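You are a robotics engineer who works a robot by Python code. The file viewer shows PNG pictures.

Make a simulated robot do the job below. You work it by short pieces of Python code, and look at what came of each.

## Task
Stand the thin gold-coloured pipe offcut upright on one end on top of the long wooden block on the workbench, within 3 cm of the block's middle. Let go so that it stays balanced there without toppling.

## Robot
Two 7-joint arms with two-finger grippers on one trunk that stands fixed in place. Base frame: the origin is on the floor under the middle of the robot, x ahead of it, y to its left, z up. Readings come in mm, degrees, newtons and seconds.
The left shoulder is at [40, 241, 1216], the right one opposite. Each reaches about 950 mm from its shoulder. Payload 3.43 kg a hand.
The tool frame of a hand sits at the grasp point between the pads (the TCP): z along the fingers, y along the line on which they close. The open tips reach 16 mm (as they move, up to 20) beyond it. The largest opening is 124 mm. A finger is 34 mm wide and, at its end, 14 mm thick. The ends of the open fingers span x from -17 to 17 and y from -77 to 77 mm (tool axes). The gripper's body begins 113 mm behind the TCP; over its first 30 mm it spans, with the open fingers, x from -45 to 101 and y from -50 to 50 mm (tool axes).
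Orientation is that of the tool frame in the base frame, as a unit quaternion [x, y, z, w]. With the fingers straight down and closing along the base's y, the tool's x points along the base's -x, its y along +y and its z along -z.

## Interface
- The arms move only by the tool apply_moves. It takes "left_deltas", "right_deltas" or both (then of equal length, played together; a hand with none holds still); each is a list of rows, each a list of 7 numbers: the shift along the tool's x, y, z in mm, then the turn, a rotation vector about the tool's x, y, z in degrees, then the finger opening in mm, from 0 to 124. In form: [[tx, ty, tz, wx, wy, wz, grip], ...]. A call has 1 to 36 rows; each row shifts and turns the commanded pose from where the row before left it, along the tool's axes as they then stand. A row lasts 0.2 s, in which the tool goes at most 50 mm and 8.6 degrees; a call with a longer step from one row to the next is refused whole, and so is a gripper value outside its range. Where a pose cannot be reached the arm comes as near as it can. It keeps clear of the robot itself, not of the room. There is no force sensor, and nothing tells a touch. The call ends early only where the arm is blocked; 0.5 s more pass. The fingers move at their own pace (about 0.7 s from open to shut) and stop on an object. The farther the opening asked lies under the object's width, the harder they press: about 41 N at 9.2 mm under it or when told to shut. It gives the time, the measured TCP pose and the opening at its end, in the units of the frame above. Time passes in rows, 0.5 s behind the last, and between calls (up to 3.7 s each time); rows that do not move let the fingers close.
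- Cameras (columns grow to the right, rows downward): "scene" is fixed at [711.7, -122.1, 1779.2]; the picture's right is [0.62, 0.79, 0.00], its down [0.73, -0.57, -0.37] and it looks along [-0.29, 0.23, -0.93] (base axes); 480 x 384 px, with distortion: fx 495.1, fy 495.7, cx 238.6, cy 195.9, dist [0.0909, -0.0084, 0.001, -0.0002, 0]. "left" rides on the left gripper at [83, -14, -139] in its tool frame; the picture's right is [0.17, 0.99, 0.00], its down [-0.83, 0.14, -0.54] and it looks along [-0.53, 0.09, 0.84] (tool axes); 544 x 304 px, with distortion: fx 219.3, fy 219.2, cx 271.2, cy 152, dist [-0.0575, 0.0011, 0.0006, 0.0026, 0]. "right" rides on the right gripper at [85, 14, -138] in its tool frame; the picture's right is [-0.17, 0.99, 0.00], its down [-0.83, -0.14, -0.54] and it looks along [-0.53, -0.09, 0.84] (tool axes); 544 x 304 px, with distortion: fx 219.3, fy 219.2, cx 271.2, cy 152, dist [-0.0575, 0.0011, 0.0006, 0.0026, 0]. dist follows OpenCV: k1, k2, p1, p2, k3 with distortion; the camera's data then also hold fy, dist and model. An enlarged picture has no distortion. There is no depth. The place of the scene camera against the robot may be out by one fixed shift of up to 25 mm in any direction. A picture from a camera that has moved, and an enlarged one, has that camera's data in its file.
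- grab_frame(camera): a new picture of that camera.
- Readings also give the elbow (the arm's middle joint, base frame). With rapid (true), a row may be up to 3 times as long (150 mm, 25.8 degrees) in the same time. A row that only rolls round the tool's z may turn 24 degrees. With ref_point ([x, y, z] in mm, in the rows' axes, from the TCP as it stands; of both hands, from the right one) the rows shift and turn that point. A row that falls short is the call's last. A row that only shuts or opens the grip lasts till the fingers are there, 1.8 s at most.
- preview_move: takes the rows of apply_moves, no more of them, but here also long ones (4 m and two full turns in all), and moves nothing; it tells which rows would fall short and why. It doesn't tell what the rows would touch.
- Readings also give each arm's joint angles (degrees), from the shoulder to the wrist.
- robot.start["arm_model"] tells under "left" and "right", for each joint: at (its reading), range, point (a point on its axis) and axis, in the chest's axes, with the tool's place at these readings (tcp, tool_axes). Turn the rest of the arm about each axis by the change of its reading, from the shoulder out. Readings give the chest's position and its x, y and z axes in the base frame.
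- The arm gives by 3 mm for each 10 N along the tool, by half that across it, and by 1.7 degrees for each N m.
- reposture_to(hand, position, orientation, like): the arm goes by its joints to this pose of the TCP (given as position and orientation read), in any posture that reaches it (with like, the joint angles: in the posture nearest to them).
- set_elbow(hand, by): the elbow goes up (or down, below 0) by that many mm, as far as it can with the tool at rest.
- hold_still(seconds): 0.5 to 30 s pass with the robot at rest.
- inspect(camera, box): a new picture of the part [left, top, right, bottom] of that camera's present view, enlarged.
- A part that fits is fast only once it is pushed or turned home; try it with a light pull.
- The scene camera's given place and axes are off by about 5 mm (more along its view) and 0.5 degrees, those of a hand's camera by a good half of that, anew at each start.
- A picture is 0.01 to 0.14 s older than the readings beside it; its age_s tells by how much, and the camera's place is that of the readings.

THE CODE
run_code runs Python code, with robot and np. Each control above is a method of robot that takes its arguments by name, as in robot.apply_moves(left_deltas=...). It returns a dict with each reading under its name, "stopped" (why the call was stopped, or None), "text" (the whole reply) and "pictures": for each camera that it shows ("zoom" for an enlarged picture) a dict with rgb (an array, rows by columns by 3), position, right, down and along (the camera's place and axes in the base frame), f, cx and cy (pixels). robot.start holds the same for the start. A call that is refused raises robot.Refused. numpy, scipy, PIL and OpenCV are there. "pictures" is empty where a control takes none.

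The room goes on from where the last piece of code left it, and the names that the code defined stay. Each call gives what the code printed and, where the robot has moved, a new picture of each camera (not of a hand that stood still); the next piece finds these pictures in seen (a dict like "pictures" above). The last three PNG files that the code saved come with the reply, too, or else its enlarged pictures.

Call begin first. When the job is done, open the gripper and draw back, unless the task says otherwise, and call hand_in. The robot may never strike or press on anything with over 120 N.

Request:
begin()

```text
The code runs in /workdir/runs/start0.
t: 0.0
left_position: [306.6, 145.1, 1182.3]
left_orientation: [-0.029, 1.0, -0.001, -0.001]
left_width: 124.1
left_joint angles: [112.6, 42.5, -72.5, 129.8, -101.6, 128.9, -129.0]
left_elbow: [303.4, 468.7, 1336.0]
right_position: [327.9, -94.0, 1209.8]
right_orientation: [-0.027, 1.0, 0.001, 0.0]
right_width: 124.0
right_joint angles: [120.0, 33.9, -79.0, 120.6, -96.9, 123.7, -133.9]
right_elbow: [317.1, -422.1, 1381.0]
chest position: [0.2, -0.1, 1215.9]
chest axes: [[1.0, 0.0, 0.0], [0.0, 1.0, 0.0], [0.0, 0.0, 1.0]]
at 0 s; pictures: scene, right, left
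```

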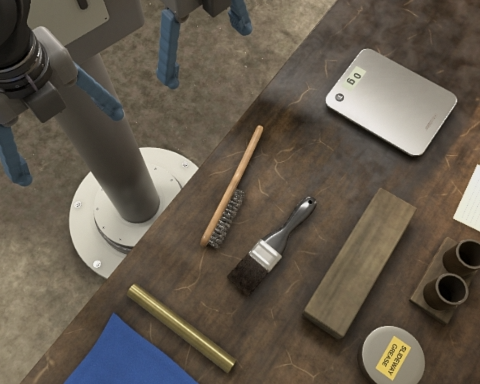

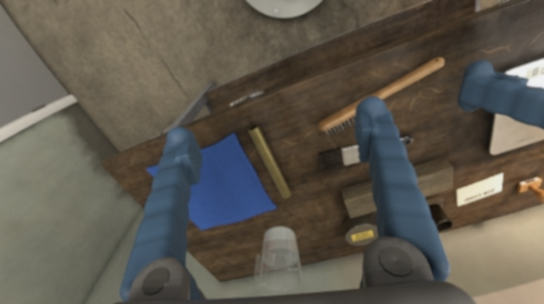

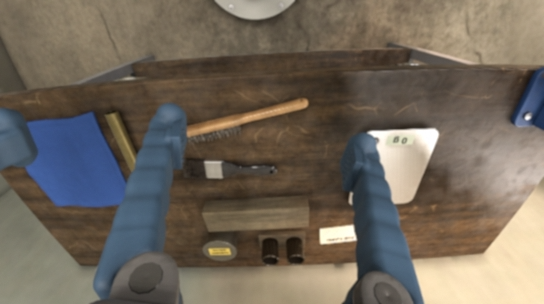

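```python
import numpy as np, json
print(robot.start.keys())
print(robot.start['text'])
print(robot.start['arm_model'])
for k,p in robot.start['pictures'].items():
    print(k,{a:b for a,b in p.items() if a!='rgb'})
z1=robot.inspect(camera='scene',box=[110,264,260,384])
z2=robot.inspect(camera='scene',box=[260,175,480,351])
print(z1['text'])
print({a:b for a,b in z1['pictures']['zoom'].items() if a!='rgb'}, z1['pictures']['zoom']['rgb'].shape)
```

```text
dict_keys(['stopped', 'text', 't', 'left_position', 'left_orientation', 'left_width', 'left_joint angles', 'left_elbow', 'right_position', 'right_orientation', 'right_width', 'right_joint angles', 'right_elbow', 'chest position', 'chest axes', 'pictures', 'arm_model'])
t: 0.0
left_position: [306.6, 145.1, 1182.3]
left_orientation: [-0.029, 1.0, -0.001, -0.001]
left_width: 124.1
left_joint angles: [112.6, 42.5, -72.5, 129.8, -101.6, 128.9, -129.0]
left_elbow: [303.4, 468.7, 1336.0]
right_position: [327.9, -94.0, 1209.8]
right_orientation: [-0.027, 1.0, 0.001, 0.0]
right_width: 124.0
right_joint angles: [120.0, 33.9, -79.0, 120.6, -96.9, 123.7, -133.9]
right_elbow: [317.1, -422.1, 1381.0]
chest position: [0.2, -0.1, 1215.9]
chest axes: [[1.0, 0.0, 0.0], [0.0, 1.0, 0.0], [0.0, 0.0, 1.0]]
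{'left': {'at': [112.64, 42.52, -72.54, 129.78, -101.62, 128.87, -129.04], 'range': [[-66.0, 170.0], [-23.0, 147.0], [-147.0, 147.0], [2.0, 144.0], [-164.0, 164.0], [-164.0, 164.0], [-172.0, 172.0]], 'point': [[40.0, 168.3, 0.0], [40.0, 241.2, 0.0], [114.8, 315.5, 31.2], [304.1, 466.8, 120.3], [323.0, 365.4, 161.3], [307.9, 145.3, 211.5], [307.8, 145.2, 156.5]], 'axis': [[0.0, -1.0, 0.0], [-0.3849, 0.0, 0.923], [-0.6803, -0.6758, -0.2837], [0.5543, -0.2212, -0.8024], [0.0667, 0.9728, -0.222], [0.6404, 0.5841, 0.4987], [0.0008, 0.0016, 1.0]], 'slides': [False, False, False, False, False, False, False], 'tcp': [307.7, 144.9, -33.5], 'tool_axes': [[-0.9983, -0.0577, 0.0009], [-0.0577, 0.9983, -0.0015], [-0.0008, -0.0016, -1.0]]}, 'right': {'at': [120.0, 33.9, -78.95, 120.57, -96.94, 123.71, -133.88], 'range': [[-66.0, 170.0], [-23.0, 147.0], [-147.0, 147.0], [2.0, 144.0], [-164.0, 164.0], [-164.0, 164.0], [-172.0, 172.0]], 'point': [[40.0, -168.4, 0.0], [40.0, -241.3, 0.0], [119.0, -302.5, 45.6], [315.1, -420.1, 165.8], [336.2, -317.3, 201.7], [327.1, -94.4, 239.6], [327.1, -94.3, 184.6]], 'axis': [[0.0, -1.0, 0.0], [0.5001, 0.0, -0.866], [0.7188, -0.5577, 0.4151], [-0.5834, -0.1591, 0.7965], [-0.04, 0.9851, 0.1675], [-0.6563, 0.566, -0.4989], [-0.0006, 0.0015, -1.0]], 'slides': [False, False, False, False, False, False, False], 'tcp': [327.0, -94.0, -5.4], 'tool_axes': [[-0.9985, -0.0546, 0.0005], [-0.0546, 0.9985, 0.0015], [-0.0006, 0.0015, -1.0]]}}
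scene {'position': array([ 711.7, -122.1, 1779.2]), 'right': array([0.6171, 0.7869, 0.    ]), 'down': array([ 0.7319, -0.574 , -0.3672]), 'along': array([-0.2889,  0.2266, -0.9302]), 'f': 495.1, 'cx': 238.6, 'cy': 195.9, 'fy': 495.7, 'dist': array([ 0.0909, -0.0084,  0.001 , -0.0002,  0.    ]), 'model': 'radial', 'age_s': 0.104}
right {'position': array([ 241.1,  -83.8, 1346.7]), 'right': array([0.1111, 0.9939, 0.0014]), 'down': array([ 0.8368, -0.0943,  0.5394]), 'along': array([ 0.5362, -0.0587, -0.8421]), 'f': 219.3, 'cx': 271.2, 'cy': 152.0, 'fy': 219.2, 'dist': array([-0.0575,  0.0011,  0.0006,  0.0026,  0.    ]), 'model': 'radial', 'age_s': 0.101}
left {'position': array([ 225.7,  126.4, 1321.2]), 'right': array([-0.2245,  0.9745, -0.0029]), 'down': array([0.8209, 0.1908, 0.5383]), 'along': array([ 0.525 ,  0.1185, -0.8428]), 'f': 219.3, 'cx': 271.2, 'cy': 152.0, 'fy': 219.2, 'dist': array([-0.0575,  0.0011,  0.0006,  0.0026,  0.    ]), 'model': 'radial', 'age_s': 0.095}
3.22 times; it has an f, cx and cy of its own
{'position': array([ 711.7, -122.1, 1779.2]), 'right': array([0.6171, 0.7869, 0.    ]), 'down': array([ 0.7319, -0.574 , -0.3672]), 'along': array([-0.2889,  0.2266, -0.9302]), 'f': 1595.9, 'cx': 411.0, 'cy': -215.5, 'age_s': 0.104} (384, 480, 3)
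at 0 s; pictures: 002_zoom.png, 003_zoom.png
```

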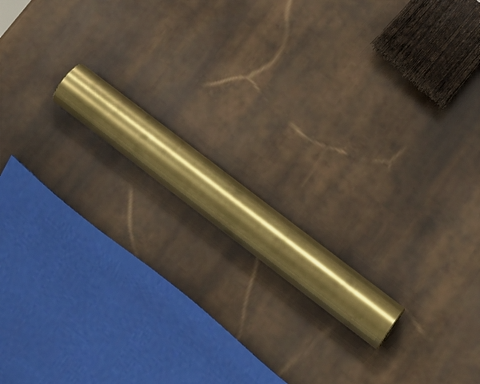

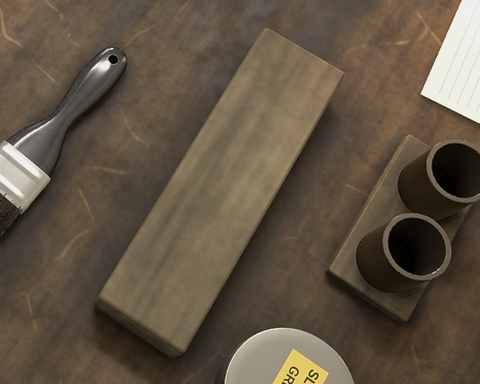

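```python
import cv2
from PIL import Image
from scipy.spatial.transform import Rotation as Rot
def ray(p,uv):
    u,v=uv
    if 'dist' in p:
        K=np.array([[p['f'],0,p['cx']],[0,p.get('fy',p['f']),p['cy']],[0,0,1]])
        x,y=cv2.undistortPoints(np.array([[[u,v]]],float),K,np.array(p['dist']))[0,0]
    else:
        x=(u-p['cx'])/p['f'];y=(v-p['cy'])/p['f']
    d=p['right']*x+p['down']*y+p['along']
    return np.array(p['position'],float),d/np.linalg.norm(d)
def proj(p,X):
    X=np.array(X,float)-p['position']
    c=np.array([X@p['right'],X@p['down'],X@p['along']])
    if 'dist' in p:
        K=np.array([[p['f'],0,p['cx']],[0,p.get('fy',p['f']),p['cy']],[0,0,1]])
        return cv2.projectPoints(c[None],np.zeros(3),np.zeros(3),K,np.array(p['dist']))[0][0,0]
    return np.array([p['cx']+p['f']*c[0]/c[2],p['cy']+p['f']*c[1]/c[2]])
def tri(*obs):
    A=np.zeros((3,3));b=np.zeros(3);rs=[]
    for p,uv in obs:
        o,d=ray(p,uv);M=np.eye(3)-np.outer(d,d);A+=M;b+=M@o;rs.append((o,M))
    X=np.linalg.solve(A,b)
    return X.round(1),[round(float(np.linalg.norm(M@(X-o))),1) for o,M in rs]
def onz(p,uv,z):
    o,d=ray(p,uv);return (o+d*(z-o[2])/d[2]).round(1)
S1=z1['pictures']['zoom'];S2=z2['pictures']['zoom']
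R1=robot.inspect(camera='right',box=[200,110,380,210])['pictures']['zoom']
L1=robot.inspect(camera='left',box=[175,180,335,270])['pictures']['zoom']
L2=robot.inspect(camera='left',box=[40,95,220,195])['pictures']['zoom']
```

```text
at 0 s; pictures: 004_zoom.png, 005_zoom.png, 006_zoom.png
```

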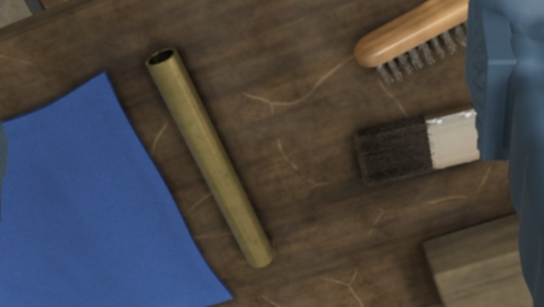

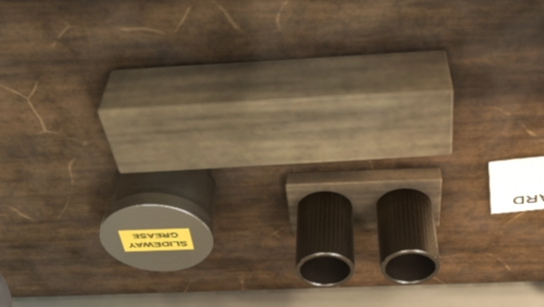

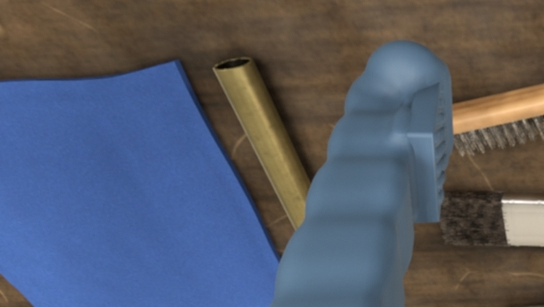

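```python
print('pipe near',tri((S1,(66,80)),(R1,(161,57)),(L2,(232,64))))
print('pipe near RL',tri((R1,(161,57)),(L2,(232,64))))
print('pipe far',tri((S1,(391,329)),(R1,(261,259))))
print('cloth corner',tri((S1,(12,156)),(R1,(105,73)),(L2,(177,61))))
print('block top corners')
print(tri((S2,(100,296)),(L1,(99,109))))
print(tri((S2,(182,352)),(L1,(120,172))))
print(tri((S2,(267,28)),(L1,(453,90))))
print(tri((S2,(344,72)),(L1,(451,153))))
```

```text
pipe near (array([ 459.2, -158.4,  907.1]), [7.5, 12.1, 5.8])
pipe near RL (array([ 442.3, -142.5,  937.6]), [3.7, 3.7])
pipe far (array([672.8, -96.5, 899.5]), [8.2, 8.2])
cloth corner (array([ 472.8, -205.7,  896.1]), [6.8, 11.9, 6.0])
block top corners
(array([680.1,  46.2, 939.5]), [3.7, 3.7])
(array([748.8,  67.3, 941.6]), [4.1, 4.1])
(array([598. , 301.9, 939.6]), [5.0, 5.0])
(array([665.3, 322.9, 940.8]), [4.4, 4.4])
at 0 s; pictures: none, as the robot has not moved
```

```python
state={'r':robot.start}
def pose(h,r=None):
    r=r or state['r']
    return np.array(r[h+'_position'],float),Rot.from_quat(r[h+'_orientation'])
def rows_to(p0,R0,p1,R1,grip,v=35,w=6,nmin=1,ease=True):
    rv=(R0.inv()*R1).as_rotvec()
    n=int(max(nmin,np.ceil(np.linalg.norm(p1-p0)/v),np.ceil(np.degrees(np.linalg.norm(rv))/w)))
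    if ease and n>=3:
        wts=np.array([0.35,0.7]+[1]*(n-1)+[0.7,0.35])
    else: wts=np.ones(n)
    s=np.r_[0,np.cumsum(wts)/wts.sum()]
    rows=[]
    for i in range(len(s)-1):
        Ra=R0*Rot.from_rotvec(rv*s[i])
        d=Ra.inv().apply((p1-p0)*(s[i+1]-s[i]))
        rows.append([float(x) for x in list(d)+list(np.degrees(rv*(s[i+1]-s[i])))+[grip]])
    return rows
def show(r,h):
    p,R=pose(h,r)
    print(h,'t',r['t'],'pos',p,'x',R.as_matrix()[:,0].round(3),'y',R.as_matrix()[:,1].round(3),'z',R.as_matrix()[:,2].round(3),'w',r[h+'_width'],'stopped',r['stopped'])
    print('  joints',r[h+'_joint angles'],'elbow',r[h+'_elbow'])
def do(h,rows):
    r=robot.apply_moves(**{h+'_deltas':rows});state['r']=r;show(r,h);return r
def goto(h,p1,R1,grip,**k):
    p0,R0=pose(h)
    if R1 is None:R1=R0
    return do(h,rows_to(p0,R0,np.array(p1,float),R1,grip,**k))
def prev(h,p1,R1,grip,**k):
    p0,R0=pose(h)
    r=robot.preview_move(**{h+'_deltas':rows_to(p0,R0,np.array(p1,float),R1,grip,**k)});print(r['text']);return r
def frame(z,x):
    z=np.array(z,float);z/=np.linalg.norm(z);x=np.array(x,float);x-=z*(x@z);x/=np.linalg.norm(x)
    return Rot.from_matrix(np.c_[x,np.cross(z,x),z])
def down(yaw,pitch=0):
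    # pitch>0: fingers point forward
    a=np.radians(yaw);f=np.array([np.cos(a),np.sin(a),0]);t=np.radians(pitch)
    return frame(f*np.sin(t)+np.array([0,0,-np.cos(t)]),-f*np.cos(t)-np.array([0,0,np.sin(t)]))
prev('right',[520,-135,1080],down(15),124)
```

```text
every row is in reach
at 0 s; pictures: scene
```

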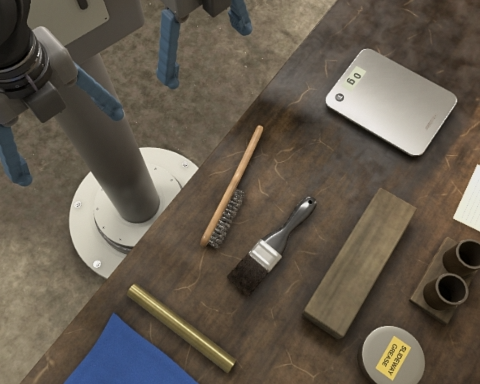

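```python
r=goto('right',[500,-140,1080],down(15),124)
```

```text
right t 2.5 pos [ 498.9 -139.4 1080. ] x [-0.966 -0.26   0.004] y [-0.26   0.966  0.001] z [-0.004 -0.001 -1.   ] w 124.0 stopped None
  joints [108.6, 36.1, -96.8, 103.2, -110.1, 110.6, -164.5] elbow [336.6, -433.1, 1312.6]
at 3 s; pictures: scene, right
```

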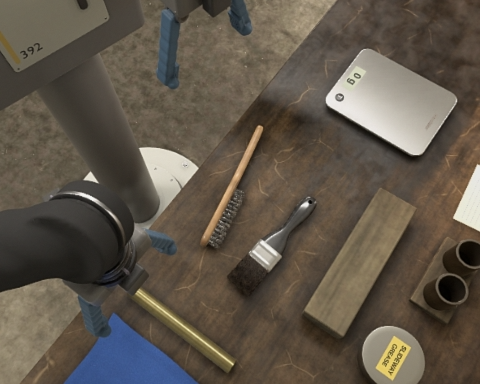

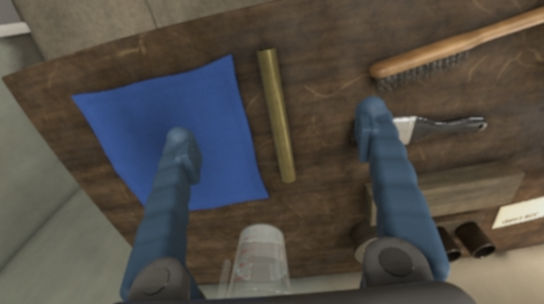

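```python
RA=seen['right']
R2=robot.inspect(camera='right',box=[150,40,420,192])['pictures']['zoom']
R2b=robot.inspect(camera='right',box=[222,35,313,86])['pictures']['zoom']
R2c=robot.inspect(camera='right',box=[170,200,356,304])['pictures']['zoom']
print(tri((robot.start['pictures']['right'],(279,237)),(RA,(262,235))))
```

```text
(array([ 846.7, -126.7,  900.3]), [4.6, 4.6])
at 3 s; pictures: 011_zoom.png, 012_zoom.png, 013_zoom.png
```

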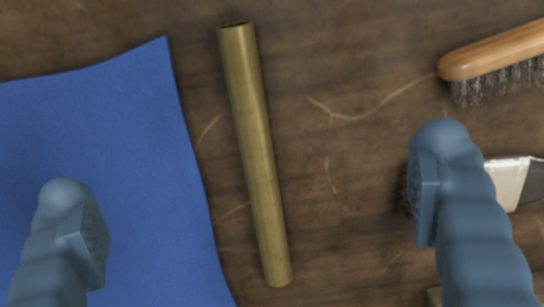

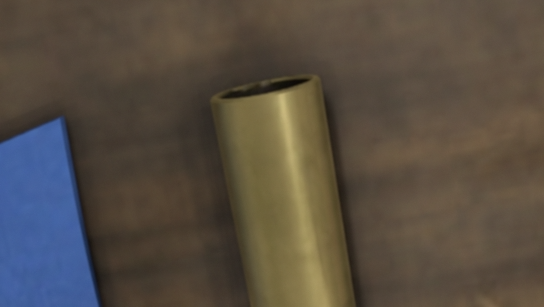

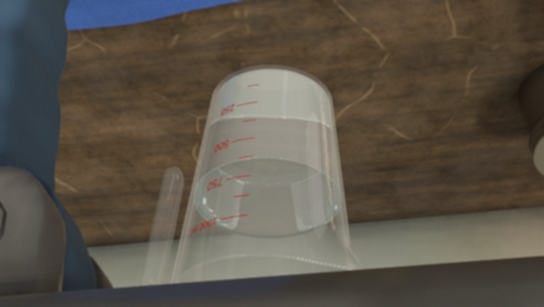

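```python
print('pipe near',tri((R1,(161,57)),(R2b,(266,88))),tri((R1,(161,57)),(R2b,(266,88)),(L2,(232,64))))
print('cloth corner',tri((R1,(105,73)),(R2b,(64,117))),tri((R1,(105,73)),(R2b,(64,117)),(L2,(177,61))))
print('scratch',tri((R1,(272,104)),(R2,(331,114))))
print('pipe far',tri((R1,(261,259)),(R2,(278,279))))
for z in (870,880,890,900,910):
    print(z,onz(R2b,(266,88),z),onz(R2,(278,279),z),onz(S1,(66,80),z),onz(S1,(391,329),z))
```

```text
pipe near (array([ 451.5, -148.4,  908.8]), [1.4, 1.4]) (array([ 447.6, -147.4,  928.4]), [5.3, 2.4, 3.7])
cloth corner (array([ 462.2, -193.6,  904.9]), [1.6, 1.6]) (array([ 458.4, -190.6,  921.8]), [4.5, 2.0, 3.2])
scratch (array([509.5, -68.6, 893.3]), [2.0, 2.0])
pipe far (array([671.6, -89. , 899.4]), [1.4, 1.4])
870 [ 455.8 -150.1  870. ] [693.9 -84.5 870. ] [ 450.5 -167.5  870. ] [ 671.3 -104.1  870. ]
880 [ 454.5 -150.   880. ] [685.8 -86.3 880. ] [ 453.4 -167.   880. ] [ 671.7 -104.3  880. ]
890 [ 453.3 -149.9  890. ] [677.7 -88.1 890. ] [ 456.2 -166.5  890. ] [ 672.2 -104.5  890. ]
900 [ 452.1 -149.8  900. ] [669.6 -89.9 900. ] [ 459.1 -166.   900. ] [ 672.6 -104.7  900. ]
910 [ 450.8 -149.7  910. ] [661.5 -91.7 910. ] [ 462.  -165.5  910. ] [ 673.1 -104.9  910. ]
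at 3 s; pictures: none, as the robot has not moved
```

```python
views=[]
def snap(h='right'):
    full=robot.grab_frame(camera=h)['pictures'][h]
    zs=[robot.inspect(camera=h,box=b)['pictures']['zoom'] for b in ([0,0,272,152],[272,0,544,152],[136,76,408,228])]
    p,R=pose(h)
    views.append(dict(h=h,full=full,zs=zs,p=p,R=R))
snap()
r=goto('right',[560,-120,1070],down(-45),124)
snap()
r=goto('right',[570,-110,1070],down(-105),124)
snap()
Image.fromarray(views[1]['full']['rgb']).save('a.png')
```

```text
right t 5.7 pos [ 561.1 -120.7 1070.6] x [-0.707  0.707 -0.   ] y [0.707 0.707 0.004] z [ 0.003  0.003 -1.   ] w 124.0 stopped None
  joints [102.9, 29.2, -93.0, 89.0, -116.6, 114.4, -112.9] elbow [367.3, -395.3, 1289.0]
right t 8.8 pos [ 569.7 -110.2 1070.1] x [0.261 0.965 0.   ] y [ 0.965 -0.261  0.   ] z [ 0.  0. -1.] w 124.0 stopped None
  joints [98.6, 26.9, -87.0, 86.1, -123.8, 120.3, -56.1] elbow [379.2, -377.5, 1270.2]
at 9 s; pictures: scene, right, a.png
```

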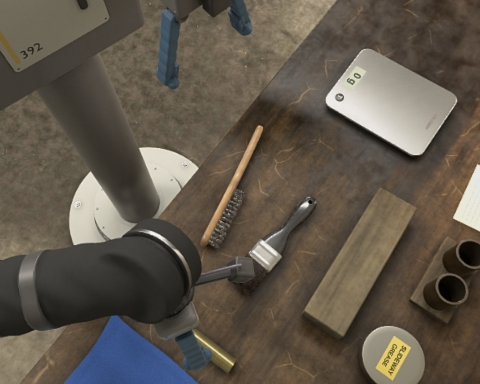

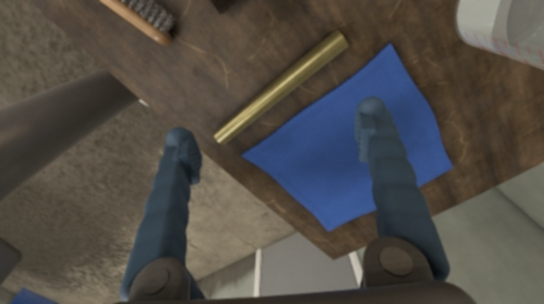

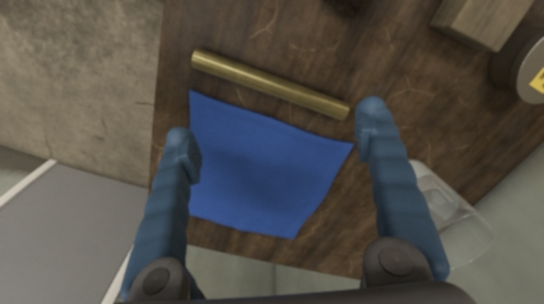

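```python
r=goto('right',[600,-108,1060],down(-165),124)
snap()
Image.fromarray(views[-1]['zs'][2]['rgb']).save('a.png')
Z=robot.inspect(camera='right',box=[200,40,340,118])['pictures']['zoom']
Image.fromarray(Z['rgb']).save('b.png')
```

```text
right t 11.7 pos [ 598.1 -108.  1059. ] x [0.964 0.266 0.001] y [ 0.266 -0.964  0.006] z [ 0.003 -0.006 -1.   ] w 124.0 stopped None
  joints [93.3, 23.3, -80.8, 78.5, -133.8, 126.0, -4.3] elbow [388.7, -356.1, 1243.3]
at 12 s; pictures: scene, right, a.png, b.png
```

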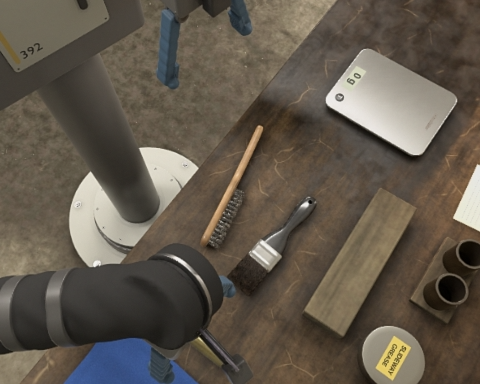

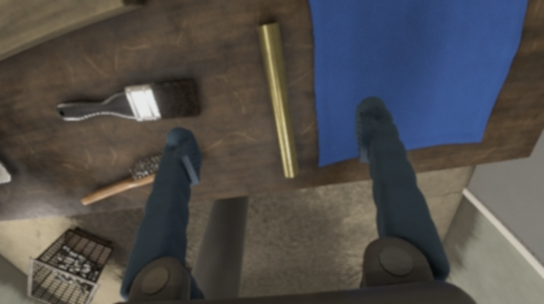

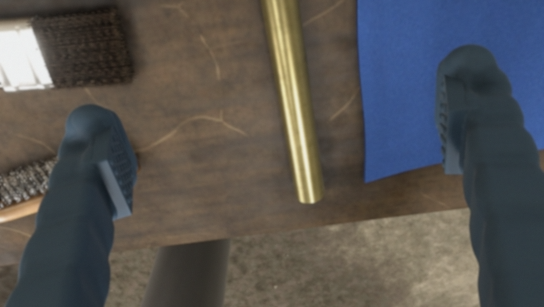

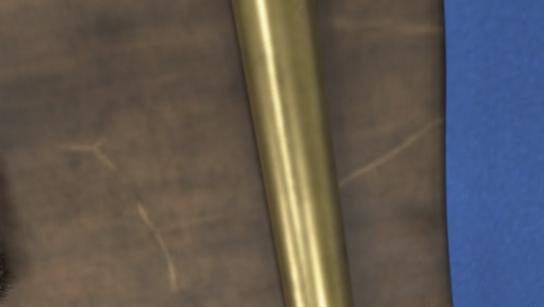

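```python
def projN(p,X):
    X=np.asarray(X,float)-p['position']
    c=np.stack([X@p['right'],X@p['down'],X@p['along']],-1)
    x=c[...,0]/c[...,2];y=c[...,1]/c[...,2]
    if 'dist' in p:
        k1,k2,p1,p2,k3=p['dist'];r2=x*x+y*y;q=1+k1*r2+k2*r2*r2
        x,y=x*q+2*p1*x*y+p2*(r2+2*x*x),y*q+p1*(r2+2*y*y)+2*p2*x*y
    uv=np.stack([p['cx']+p['f']*x,p['cy']+p.get('fy',p['f'])*y],-1)
    uv[c[...,2]<=0]=-1e3
    return uv
def ortho(p,z,x0=400,x1=760,y0=-260,y1=100,s=0.6):
    xs=np.arange(x0,x1,s);ys=np.arange(y0,y1,s)
    G=np.stack(np.meshgrid(xs,ys,indexing='ij')+[np.full((len(xs),len(ys)),z)],-1) if isinstance(np.meshgrid(xs,ys),list) else np.stack(list(np.meshgrid(xs,ys,indexing='ij'))+[np.full((len(xs),len(ys)),z)],-1)
    uv=projN(p,G).astype(np.float32)
    return cv2.remap(p['rgb'],uv[...,0],uv[...,1],cv2.INTER_CUBIC)
def orthov(v,z,**k):
    o=ortho(v['full'],z,**k)
    for zz in v['zs']:
        a=ortho(zz,z,**k);m=cv2.erode((a.sum(2)>0).astype(np.uint8),np.ones((5,5)))>0;o[m]=a[m]
    return o
os_=[orthov(v,890) for v in views]
Image.fromarray(np.vstack([np.hstack(os_[:2]),np.hstack(os_[2:])])).save('a.png')
Image.fromarray(ortho(S1,890)).save('b.png')
```

```text
at 12 s; pictures: a.png, b.png
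```

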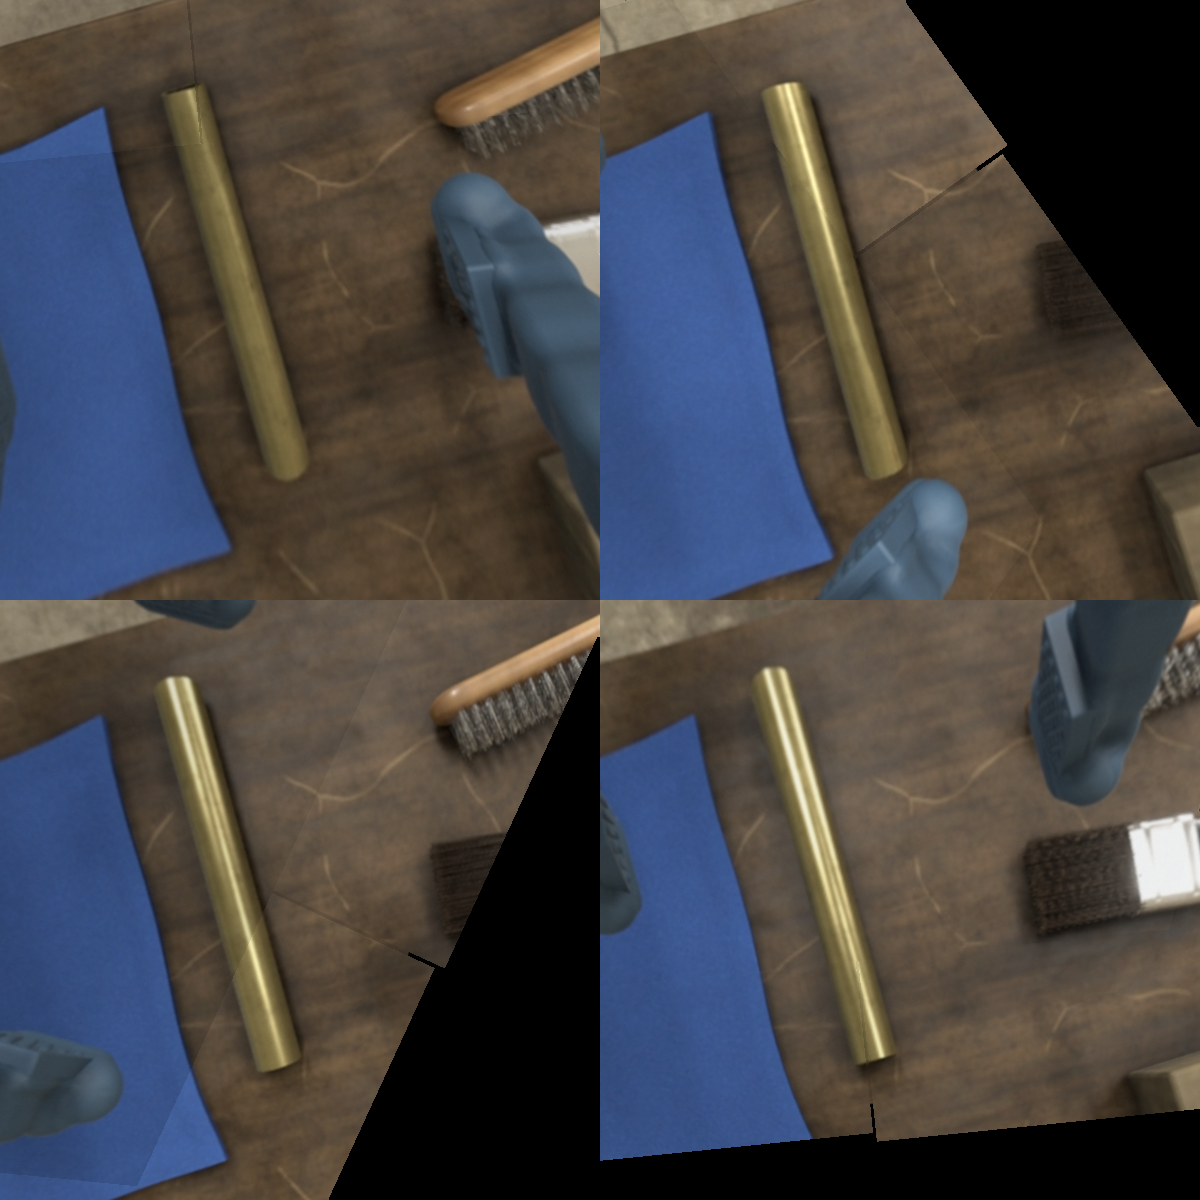

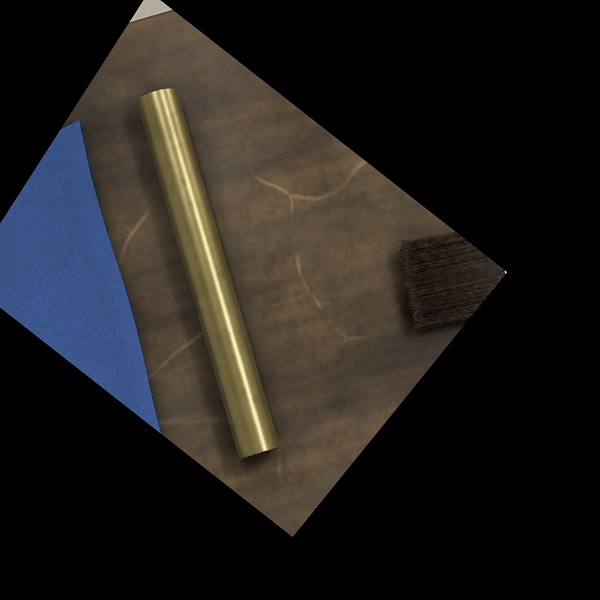

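```python
from scipy.optimize import least_squares
def hp(o):
    g=cv2.cvtColor(o,cv2.COLOR_RGB2GRAY).astype(np.float32)
    return cv2.GaussianBlur(g,(0,0),1.2)-cv2.GaussianBlur(g,(0,0),7)
H=[hp(o) for o in os_]
HS=hp(ortho(S1,890)); H0=hp(ortho(R1,890))
feats=[(322,197),(330,272),(378,342),(162,228),(200,360),(395,172),(465,425),(345,305),(298,184)]  # in view 2 (col,row)
obs=[]
for j,(c,rw) in enumerate(feats):
    hw=20
    T=H[2][rw-hw:rw+hw+1,c-hw:c+hw+1]
    out=[]
    for i,Hh in enumerate(H+[H0,HS]):
        sr=36 if i==5 else 24
        W=Hh[rw-hw-sr:rw+hw+sr+1,c-hw-sr:c+hw+sr+1]
        m=cv2.matchTemplate(W,T,cv2.TM_CCOEFF_NORMED);_,mx,_,loc=cv2.minMaxLoc(m)
        out.append((loc[0]-sr,loc[1]-sr,round(mx,2)))
        if mx>0.6: obs.append((j,i,np.array([400+0.6*(rw+loc[1]-sr),-260+0.6*(c+loc[0]-sr),890.])))
    print(j,out)
```

```text
0 [(-2, -14, 0.92), (5, -6, 0.73), (0, 0, 1.0), (-8, 3, 0.94), (1, -9, 0.94), (-29, 0, 0.92)]
1 [(-1, -13, 0.98), (6, -5, 0.98), (0, 0, 1.0), (-9, 2, 0.99), (1, -10, 0.98), (-28, -1, 0.98)]
2 [(-1, -15, 0.79), (6, -5, 0.8), (0, 0, 1.0), (-9, 2, 0.81), (1, -11, 0.8), (-28, -4, 0.79)]
3 [(-1, -13, 0.93), (6, -6, 0.97), (0, 0, 1.0), (-8, 1, 0.91), (3, -9, 0.96), (-25, 1, 0.91)]
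4 [(1, -15, 0.9), (5, -5, 0.97), (0, 0, 1.0), (-8, 2, 0.85), (3, -11, 0.94), (-22, -3, 0.86)]
5 [(-2, -14, 0.98), (-4, -12, 0.44), (0, 0, 1.0), (-10, 3, 0.99), (0, -9, 0.99), (-36, 5, 0.23)]
6 [(24, 11, 0.28), (24, 23, 0.16), (21, -12, 1.0), (19, 24, 0.29), (24, 14, 0.28), (28, -36, 1.0)]
7 [(-1, -14, 0.9), (6, -5, 0.9), (0, 0, 1.0), (-9, 2, 0.91), (1, -10, 0.9), (-28, -2, 0.9)]
8 [(-2, -14, 0.92), (6, -6, 0.91), (0, 0, 1.0), (-8, 3, 0.96), (1, -9, 0.93), (-29, 0, 0.92)]
at 12 s; pictures: none, as the robot has not moved
```

```python
cams=[v['full'] for v in views]+[robot.start['pictures']['right'],robot.start['pictures']['scene']]
O=[(j,i,projN(cams[i],X[None])[0]) for j,i,X in obs if j!=6]
def adj(p,c):
    q=dict(p);M=np.c_[p['right'],p['down'],p['along']]
    q['position']=p['position']+M@c[:3]
    M2=M@Rot.from_rotvec(np.radians(c[3:6])).as_matrix()
    q['right'],q['down'],q['along']=M2.T
    return q
def res(x):
    cr=x[:6];cs=x[6:12];z=x[12];pn=x[13:13+30].reshape(5,6);F=x[43:].reshape(-1,2)
    C=[adj(adj(cams[i],cr),pn[i]) for i in range(5)]+[adj(cams[5],cs)]
    e=[(projN(C[i],np.r_[F[j],z][None])[0]-uv)/0.3 for j,i,uv in O]
    return np.r_[np.concatenate(e),cr[:3]/3,cr[3:]/0.35,cs[:3]/15,cs[3:]/0.5,(pn[:,:3]/0.6).ravel(),(pn[:,3:]/0.12).ravel(),(F[6]-0)*1e-3]
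x0=np.r_[np.zeros(12),890,np.zeros(30),np.array([[400+0.6*rw,-260+0.6*c] for c,rw in feats]).ravel()]
s=least_squares(res,x0)
cov=np.linalg.inv(s.jac.T@s.jac)
print(s.cost,len(O));print(s.x[:13].round(2));print(np.sqrt(np.diag(cov))[:13].round(2));print(s.x[13:43].reshape(5,6).round(2));print(s.x[43:].reshape(-1,2).round(1))
CR=s.x[:6].copy();CS=s.x[6:12].copy();ZT=s.x[12]
```

```text
17.31600322063671 46
[-1.2500e+00  3.7200e+00  2.7700e+00 -3.1000e-01 -1.8000e-01 -2.8000e-01
  4.8600e+00 -9.6600e+00 -6.8900e+00  1.6000e-01  3.6000e-01  4.3000e-01
  8.9645e+02]
[1.31 1.98 2.56 0.19 0.2  0.26 6.91 6.92 5.93 0.43 0.42 0.3  4.02]
[[ 0.25  0.35 -0.13 -0.08  0.01  0.13]
 [-0.35 -0.1   0.43  0.   -0.06 -0.08]
 [ 0.24 -0.27  0.04  0.06  0.06 -0.03]
 [-0.07  0.3  -0.19 -0.06  0.01 -0.08]
 [-0.11 -0.13 -0.04  0.04 -0.04  0.02]]
[[ 515.3  -70.7]
 [ 559.7  -65.7]
 [ 600.5  -37.3]
 [ 533.9 -164.6]
 [ 611.5 -141.6]
 [ 500.5  -28. ]
 [  -0.     0. ]
 [ 579.   -56.8]
 [ 507.7  -84.7]]
at 12 s; pictures: none, as the robot has not moved
```

```python
np.set_printoptions(suppress=True,linewidth=160)
def fwd(yaw,pitch):  # camera on top; pitch 0 = straight down, 90 = horizontal
    return down(yaw+180,-pitch)
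for yw in (15,40,60):
    print(yw);prev('right',[675,190,1110],fwd(yw,90),124)
prev('right',[560,-80,990],fwd(15,50),124)
```

```text
15
right hand would fall short: row 15, 16, 17, 18 (row 15: the arm would meet the robot's body; short by 14.0 mm and 4.0 degrees; another posture of the arm reaches the last pose)
40
right hand would fall short: row 14, 15, 16, 17, 18, 19 (row 14: joint 5 at its end (1 is at the shoulder); short by 14.0 mm and 4.0 degrees; another posture of the arm reaches the last pose)
60
every row is in reach
every row is in reach
at 12 s; pictures: scene
```

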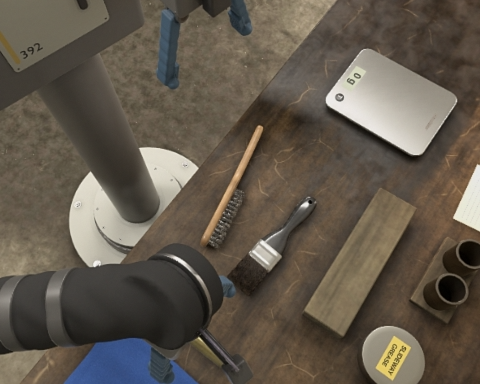

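```python
r=goto('right',[570,-85,1000],fwd(15,50),124)
snap()
```

```text
right t 14.6 pos [ 571.6  -85.1 1001.3] x [0.629 0.16  0.761] y [ 0.254 -0.967 -0.007] z [ 0.734  0.198 -0.649] w 124.0 stopped None
  joints [111.3, 34.1, -124.3, 126.3, -164.3, 69.0, 82.9] elbow [341.3, -424.3, 1316.7]
at 15 s; pictures: scene, right, 043_zoom.png, 044_zoom.png, 045_zoom.png
```

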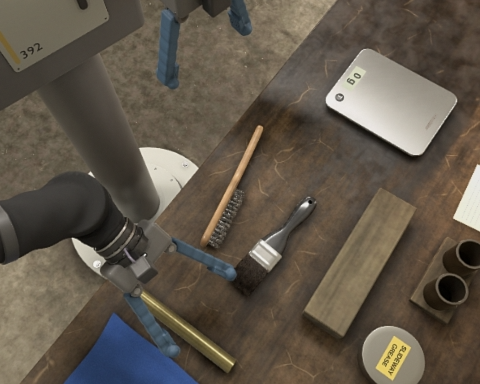

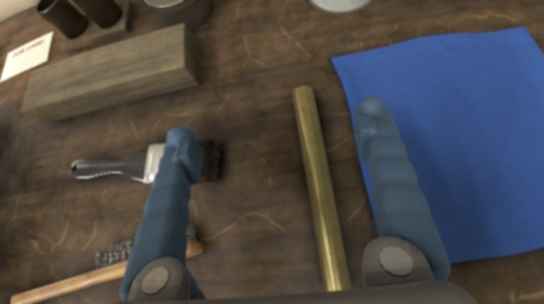

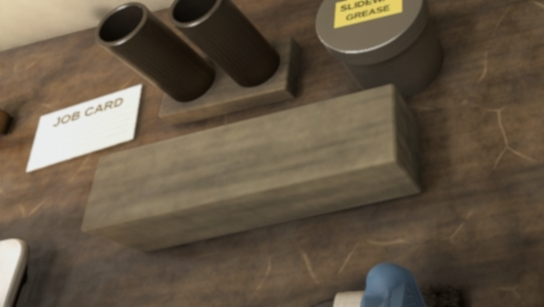

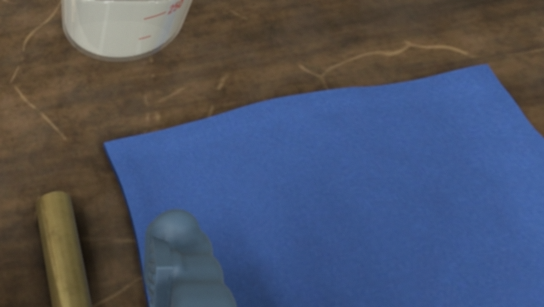

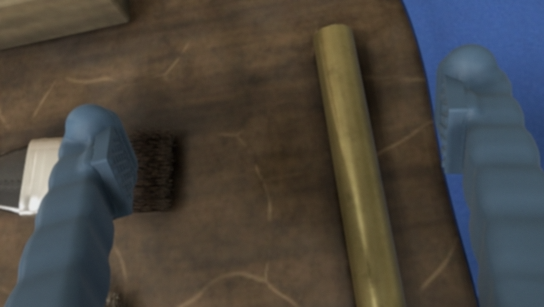

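```python
prev('right',[640,110,1060],fwd(65,55),124)
r=goto('right',[640,110,1060],fwd(65,55),124)
snap()
```

```text
every row is in reach
right t 17.4 pos [ 639.6  109.4 1059.3] x [0.242 0.522 0.818] y [ 0.906 -0.423  0.002] z [ 0.347  0.741 -0.575] w 124.0 stopped None
  joints [123.4, 5.6, -144.8, 89.2, -113.9, -16.2, 68.5] elbow [358.5, -260.3, 1394.8]
at 17 s; pictures: scene, right, 050_zoom.png, 051_zoom.png, 052_zoom.png
```

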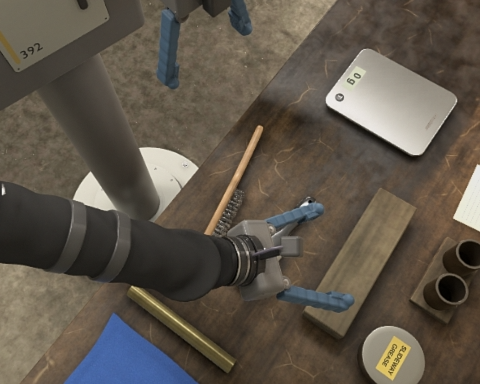

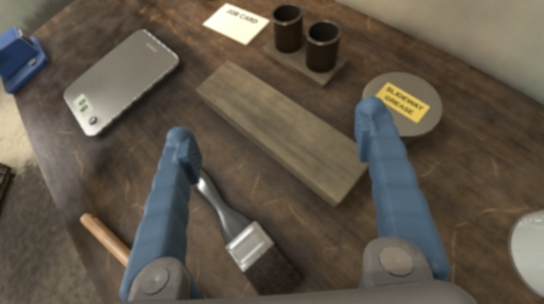

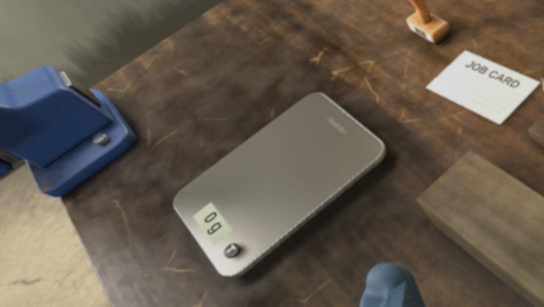

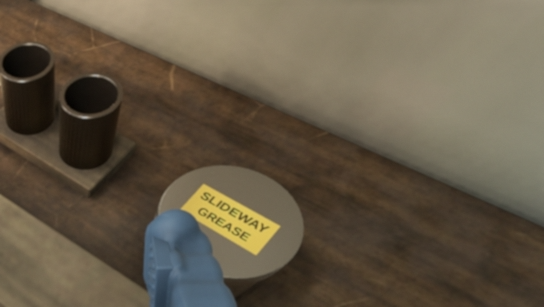

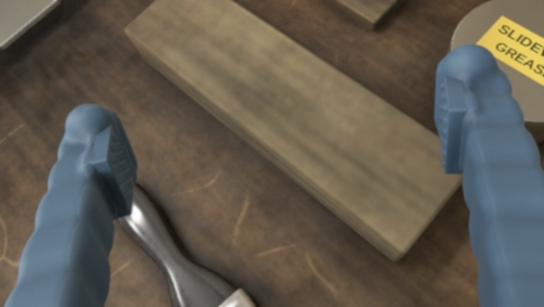

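```python
prev('right',[650,150,1085],fwd(65,90),124)
r=goto('right',[650,150,1085],fwd(65,90),124)
snap()
B1=robot.inspect(camera='right',box=[170,160,400,290])['pictures']['zoom'];views[-1]['zs'].append(B1)
```

```text
every row is in reach
right t 19.9 pos [ 651.3  150.4 1083.6] x [0.004 0.004 1.   ] y [ 0.907 -0.421 -0.002] z [ 0.421  0.907 -0.006] w 124.0 stopped None
  joints [72.7, 22.9, -85.7, 86.8, -129.8, -3.9, 26.1] elbow [373.9, -353.9, 1112.3]
at 20 s; pictures: scene, right, 058_zoom.png, 059_zoom.png, 060_zoom.png
```

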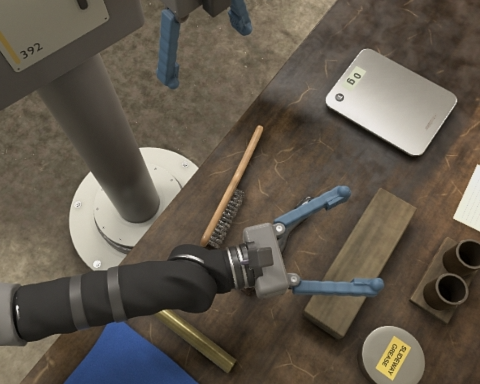

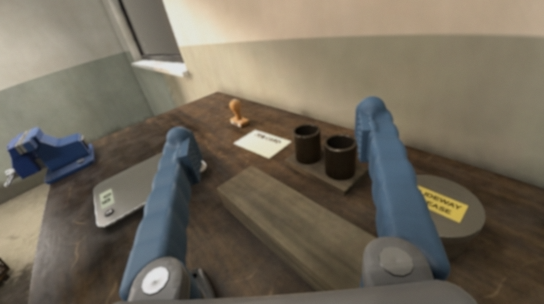

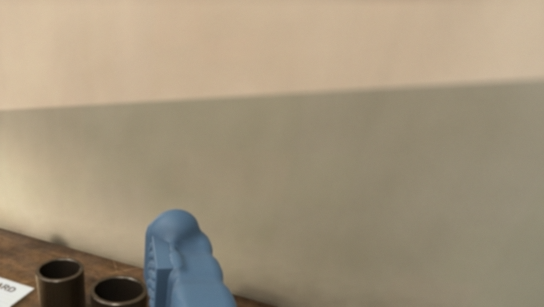

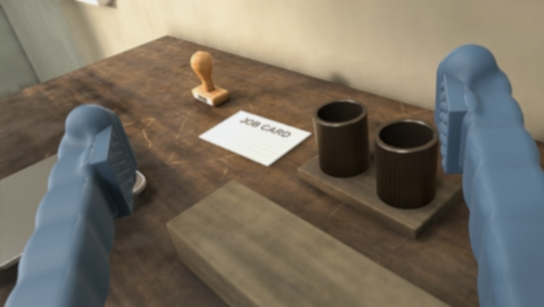

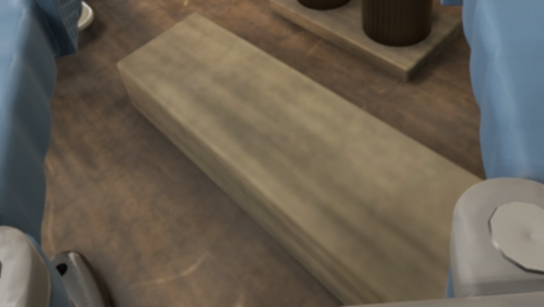

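```python
VS=[dict(v) for v in views]+[dict(h='right',full=robot.start['pictures']['right'],zs=[R1]),dict(h='left',full=robot.start['pictures']['left'],zs=[L1,L2]),dict(h='scene',full=robot.start['pictures']['scene'],zs=[S1,S2])]
CAL={'right':CR,'left':np.zeros(6),'scene':CS}
def adjv(v):
    c=CAL[v['h']];return dict(full=adj(v['full'],c),zs=[adj(z,c) for z in v['zs']])
EX=dict(x0=380,x1=860,y0=-280,y1=480,s=0.6)
def match_all(z):
    OS=[orthov(adjv(v),z,**EX) for v in VS];HH=[hp(o) for o in OS]
    def woodmask(o):
        hsv=cv2.cvtColor(o,cv2.COLOR_RGB2HSV)
        return ((hsv[...,0]>5)&(hsv[...,0]<20)&(hsv[...,1]>50)&(hsv[...,2]>35))
    return OS,HH,[woodmask(o) for o in OS]
OS,HH,MM=match_all(ZT)
Image.fromarray(np.vstack([np.hstack([OS[4],OS[5]]),np.hstack([OS[6],OS[9]])])).resize((1267,800)).save('a.png')
```

```text
at 20 s; pictures: a.png
```

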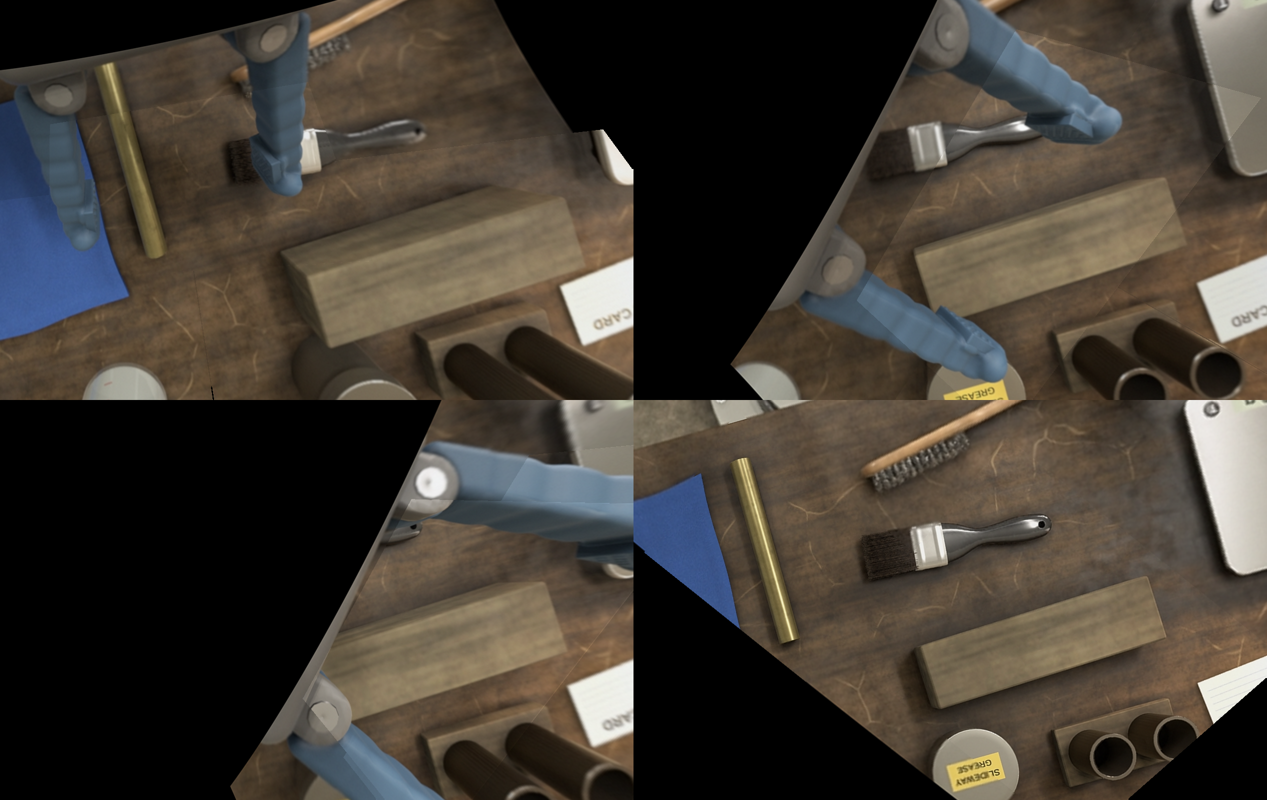

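```python
# candidate features from the scene ortho (view 9), hand-listed in half-size pixels
cand=[(191,108),(197,145),(220,180),(112,125),(128,185),(228,95),(230,288),(258,232),(220,240),(313,212),(340,205),(380,195),(305,90),(365,73),(388,62),(310,232),(200,160),(175,100),(535,215),(560,245),(530,255),(485,290),(572,283),(520,50),(500,95),(165,295),(540,190)]
ref=9;hw=22;O=[];F0=[]
for c,rw in cand:
    c*=2;rw*=2
    T=HH[ref][rw-hw:rw+hw+1,c-hw:c+hw+1];out=[];oo=[]
    for i,Hh in enumerate(HH):
        sr=18
        W=Hh[rw-hw-sr:rw+hw+sr+1,c-hw-sr:c+hw+sr+1]
        m=cv2.matchTemplate(W,T,cv2.TM_CCOEFF_NORMED);_,mx,_,loc=cv2.minMaxLoc(m)
        if mx>0.72 and 0<loc[0]<2*sr and 0<loc[1]<2*sr and W.std()>0.3:
            x,y=loc
            dx=0.5*(m[y,x-1]-m[y,x+1])/(m[y,x-1]-2*m[y,x]+m[y,x+1]);dy=0.5*(m[y-1,x]-m[y+1,x])/(m[y-1,x]-2*m[y,x]+m[y+1,x])
            X=np.array([380+0.6*(rw+y+dy-sr),-280+0.6*(c+x+dx-sr),ZT])
            oo.append((len(F0),i,projN(adjv(VS[i])['full'],X[None])[0]));out.append((i,x-sr,y-sr))
    if len(oo)>=3:
        O+=oo;F0.append([380+0.6*rw,-280+0.6*c]);print((c//2,rw//2),out)
nV=len(VS)
def unpack(x): return {'right':x[:6],'left':x[6:12],'scene':x[12:18]},x[18],x[19:19+6*nV].reshape(nV,6),x[19+6*nV:].reshape(-1,2)
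def res(x):
    c,z,pn,F=unpack(x)
    C=[adj(adj(VS[i]['full'],c[VS[i]['h']]),pn[i]) for i in range(nV)]
    e=[(projN(C[i],np.r_[F[j],z][None])[0]-uv)/0.3 for j,i,uv in O]
    return np.r_[np.concatenate(e),x[:3]/3,x[3:6]/0.35,x[6:9]/3,x[9:12]/0.35,x[12:15]/15,x[15:18]/0.5,(pn[:,:3]/0.6).ravel(),(pn[:,3:]/0.12).ravel()]
x0=np.r_[CR,np.zeros(6),CS,ZT,np.zeros(6*nV),np.array(F0).ravel()]
s=least_squares(res,x0,loss='soft_l1',f_scale=2)
cov=np.linalg.inv(s.jac.T@s.jac)
print(s.cost,len(O));print(s.x[:19].round(2));print(np.sqrt(np.diag(cov))[:19].round(2));print(unpack(s.x)[2].round(2))
```

```text
(191, 108) [(0, -2, -1), (2, -1, -1), (3, 0, 1), (4, 0, 6), (7, 0, 1), (9, 0, 0)]
(197, 145) [(0, -1, -2), (1, 1, 1), (2, -1, -1), (3, -1, 1), (4, 0, 6), (7, 1, 1), (9, 0, 0)]
(220, 180) [(0, -1, -3), (1, 1, 1), (3, -1, 0), (4, -1, 6), (7, 1, 0), (9, 0, 0)]
(128, 185) [(0, -3, 0), (1, -8, 7), (2, -8, 4), (4, -5, 9), (9, 0, 0)]
(228, 95) [(0, -3, 1), (2, -1, 1), (4, 2, 7), (9, 0, 0)]
(230, 288) [(0, 0, -3), (1, 1, 2), (4, -1, 6), (7, 2, 1), (8, -13, 11), (9, 0, 0)]
(258, 232) [(0, -1, -3), (1, 1, 1), (3, -1, 0), (4, -1, 6), (7, 1, 0), (8, -13, 8), (9, 0, 0)]
(220, 240) [(0, -1, -3), (1, 1, 1), (3, -1, 0), (4, -1, 6), (7, 1, 0), (8, -14, 9), (9, 0, 0)]
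(313, 212) [(3, -2, 0), (4, -2, 6), (5, 0, 1), (7, 0, -1), (8, -13, 7), (9, 0, 0)]
(340, 205) [(3, -3, 1), (4, -3, 6), (5, 0, 1), (8, -12, 7), (9, 0, 0)]
(380, 195) [(3, -3, 1), (4, -3, 7), (5, -1, 1), (6, 3, 5), (8, -12, 6), (9, 0, 0)]
(305, 90) [(0, -3, -1), (3, -2, 3), (5, 0, 1), (9, 0, 0)]
(365, 73) [(0, -5, -2), (3, -3, 4), (4, 0, 9), (8, -14, 5), (9, 0, 0)]
(310, 232) [(4, -3, 8), (5, 1, 1), (7, -2, 3), (8, -12, 10), (9, 0, 0)]
(200, 160) [(0, -1, -2), (1, 1, 1), (2, -1, -1), (3, -1, 1), (4, 0, 6), (7, 1, 1), (9, 0, 0)]
(175, 100) [(0, -1, -1), (1, 1, 1), (2, 0, -1), (3, 0, 2), (4, 0, 6), (7, 0, 1), (9, 0, 0)]
(572, 283) [(0, -6, -6), (4, -8, 6), (5, -2, 0), (6, 6, 6), (8, -15, 5), (9, 0, 0)]
62.29379342372376 99
[ -0.96   6.23   0.82  -0.21  -0.28  -0.23   2.08   1.8    0.43   0.07   0.31   0.24   7.07 -14.26  -3.61  -0.17   0.17   0.5  900.34]
[0.48 0.67 0.69 0.1  0.07 0.1  2.03 2.15 1.86 0.22 0.21 0.17 4.26 5.88 2.48 0.37 0.28 0.16 1.21]
[[ 0.12  0.52 -0.29 -0.07 -0.02  0.15]
 [-0.3  -0.21  0.73  0.01 -0.06 -0.07]
 [ 0.32 -0.5   0.47  0.07  0.08 -0.03]
 [ 0.17  0.05 -0.1  -0.05  0.05 -0.03]
 [-0.19  0.45 -0.69  0.03 -0.09 -0.19]
 [ 0.27 -0.35 -0.04  0.06  0.07  0.02]
 [-0.41  0.13 -0.01 -0.05 -0.02  0.08]
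 [-0.03  0.1   0.01 -0.03 -0.03  0.02]
 [ 0.08  0.07  0.02  0.01  0.03  0.03]
 [ 0.01 -0.02 -0.01 -0.01  0.01  0.03]]
at 20 s; pictures: none, as the robot has not moved
```

```python
CAL,ZT,PN,_=unpack(s.x)
def A(p,h,i=None):
    q=adj(p,CAL[h]);return q if i is None else adj(q,PN[i])
v4=[A(z,'right',4) for z in views[4]['zs']];v5=[A(z,'right',5) for z in views[5]['zs']];v6=[A(z,'right',6) for z in views[6]['zs']]
s2=A(S2,'scene');l1=A(L1,'left');s1=A(S1,'scene')
c1=tri((s2,(100,296)),(l1,(99,109)),(v4[0],(396,162)),(v5[2],(402,251)))
c2=tri((s2,(182,352)),(l1,(120,172)),(v4[0],(392,84)))
c3=tri((s2,(267,28)),(l1,(453,90)),(v4[0],(82,231)),(v5[2],(124,30)),(v6[3],(117,65)),(v5[0],(417,199)))
c4=tri((s2,(344,72)),(l1,(451,153)),(v4[0],(100,157)),(v6[3],(195,12)),(v5[0],(470,151)))
for c in (c1,c2,c3,c4):print(c)
BC=np.mean([c[0] for c in (c1,c2,c3,c4)],0);print('block centre',BC)
print('near',tri((s1,(66,80)),(A(R1,'right',7),(161,57)),(A(R2b,'right',0),(266,88)),(A(L2,'left'),(232,64))))
print('far',tri((s1,(391,329)),(A(R1,'right',7),(261,259)),(A(R2,'right',0),(278,279)),(v4[2],(333,33))))
```

```text
(array([677. ,  54.8, 941.6]), [0.3, 0.8, 0.9, 0.1])
(array([746.3,  75.8, 943.8]), [0.5, 0.2, 0.5])
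(array([597.7, 310.6, 941.8]), [0.7, 1.2, 0.5, 0.7, 1.1, 0.1])
(array([665.8, 331.7, 942.8]), [0.7, 0.5, 0.1, 0.1, 1.0])
block centre [671.7   193.225 942.5  ]
near (array([ 457.8, -151.7,  916.1]), [0.5, 0.6, 0.4, 0.3])
far (array([669.9, -93.4, 914. ]), [0.1, 0.8, 0.5, 0.3])
at 20 s; pictures: none, as the robot has not moved
```

```python
def cyl_overlay(p,a,b,rad,sc=2):
    im=cv2.resize(p['rgb'],None,fx=sc,fy=sc,interpolation=cv2.INTER_CUBIC).copy()
    a=np.array(a,float);b=np.array(b,float);d=(b-a)/np.linalg.norm(b-a)
    u=np.cross(d,(a+b)/2-p['position']);u/=np.linalg.norm(u);w=np.cross(d,u)
    t=np.linspace(0,2*np.pi,24,endpoint=False)[:,None]
    pts=[e+rad*(np.cos(t)*u+np.sin(t)*w) for e in (a,b)]+[a+np.linspace(0,1,20)[:,None]*(b-a)+sg*rad*u for sg in (1,-1)]
    for q in projN(p,np.vstack(pts)):
        q=(q+0.5)*sc-0.5
        if abs(q).max()<5000: cv2.circle(im,(int(round(q[0])),int(round(q[1]))),1,(255,0,0),-1)
    return im
pa=[457.8,-151.7,912];pb=[670.3,-93.4,912]
ims=[cyl_overlay(p,pa,pb,11) for p in (A(R2,'right',0),v4[2],A(views[2]['zs'][0],'right',2),A(views[3]['zs'][0],'right',3))]
Image.fromarray(np.vstack([np.hstack(ims[:2]),np.hstack(ims[2:])])).save('a.png')
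Image.fromarray(cyl_overlay(s1,pa,pb,11)).save('b.png')
```

```text
at 20 s; pictures: b.png
```

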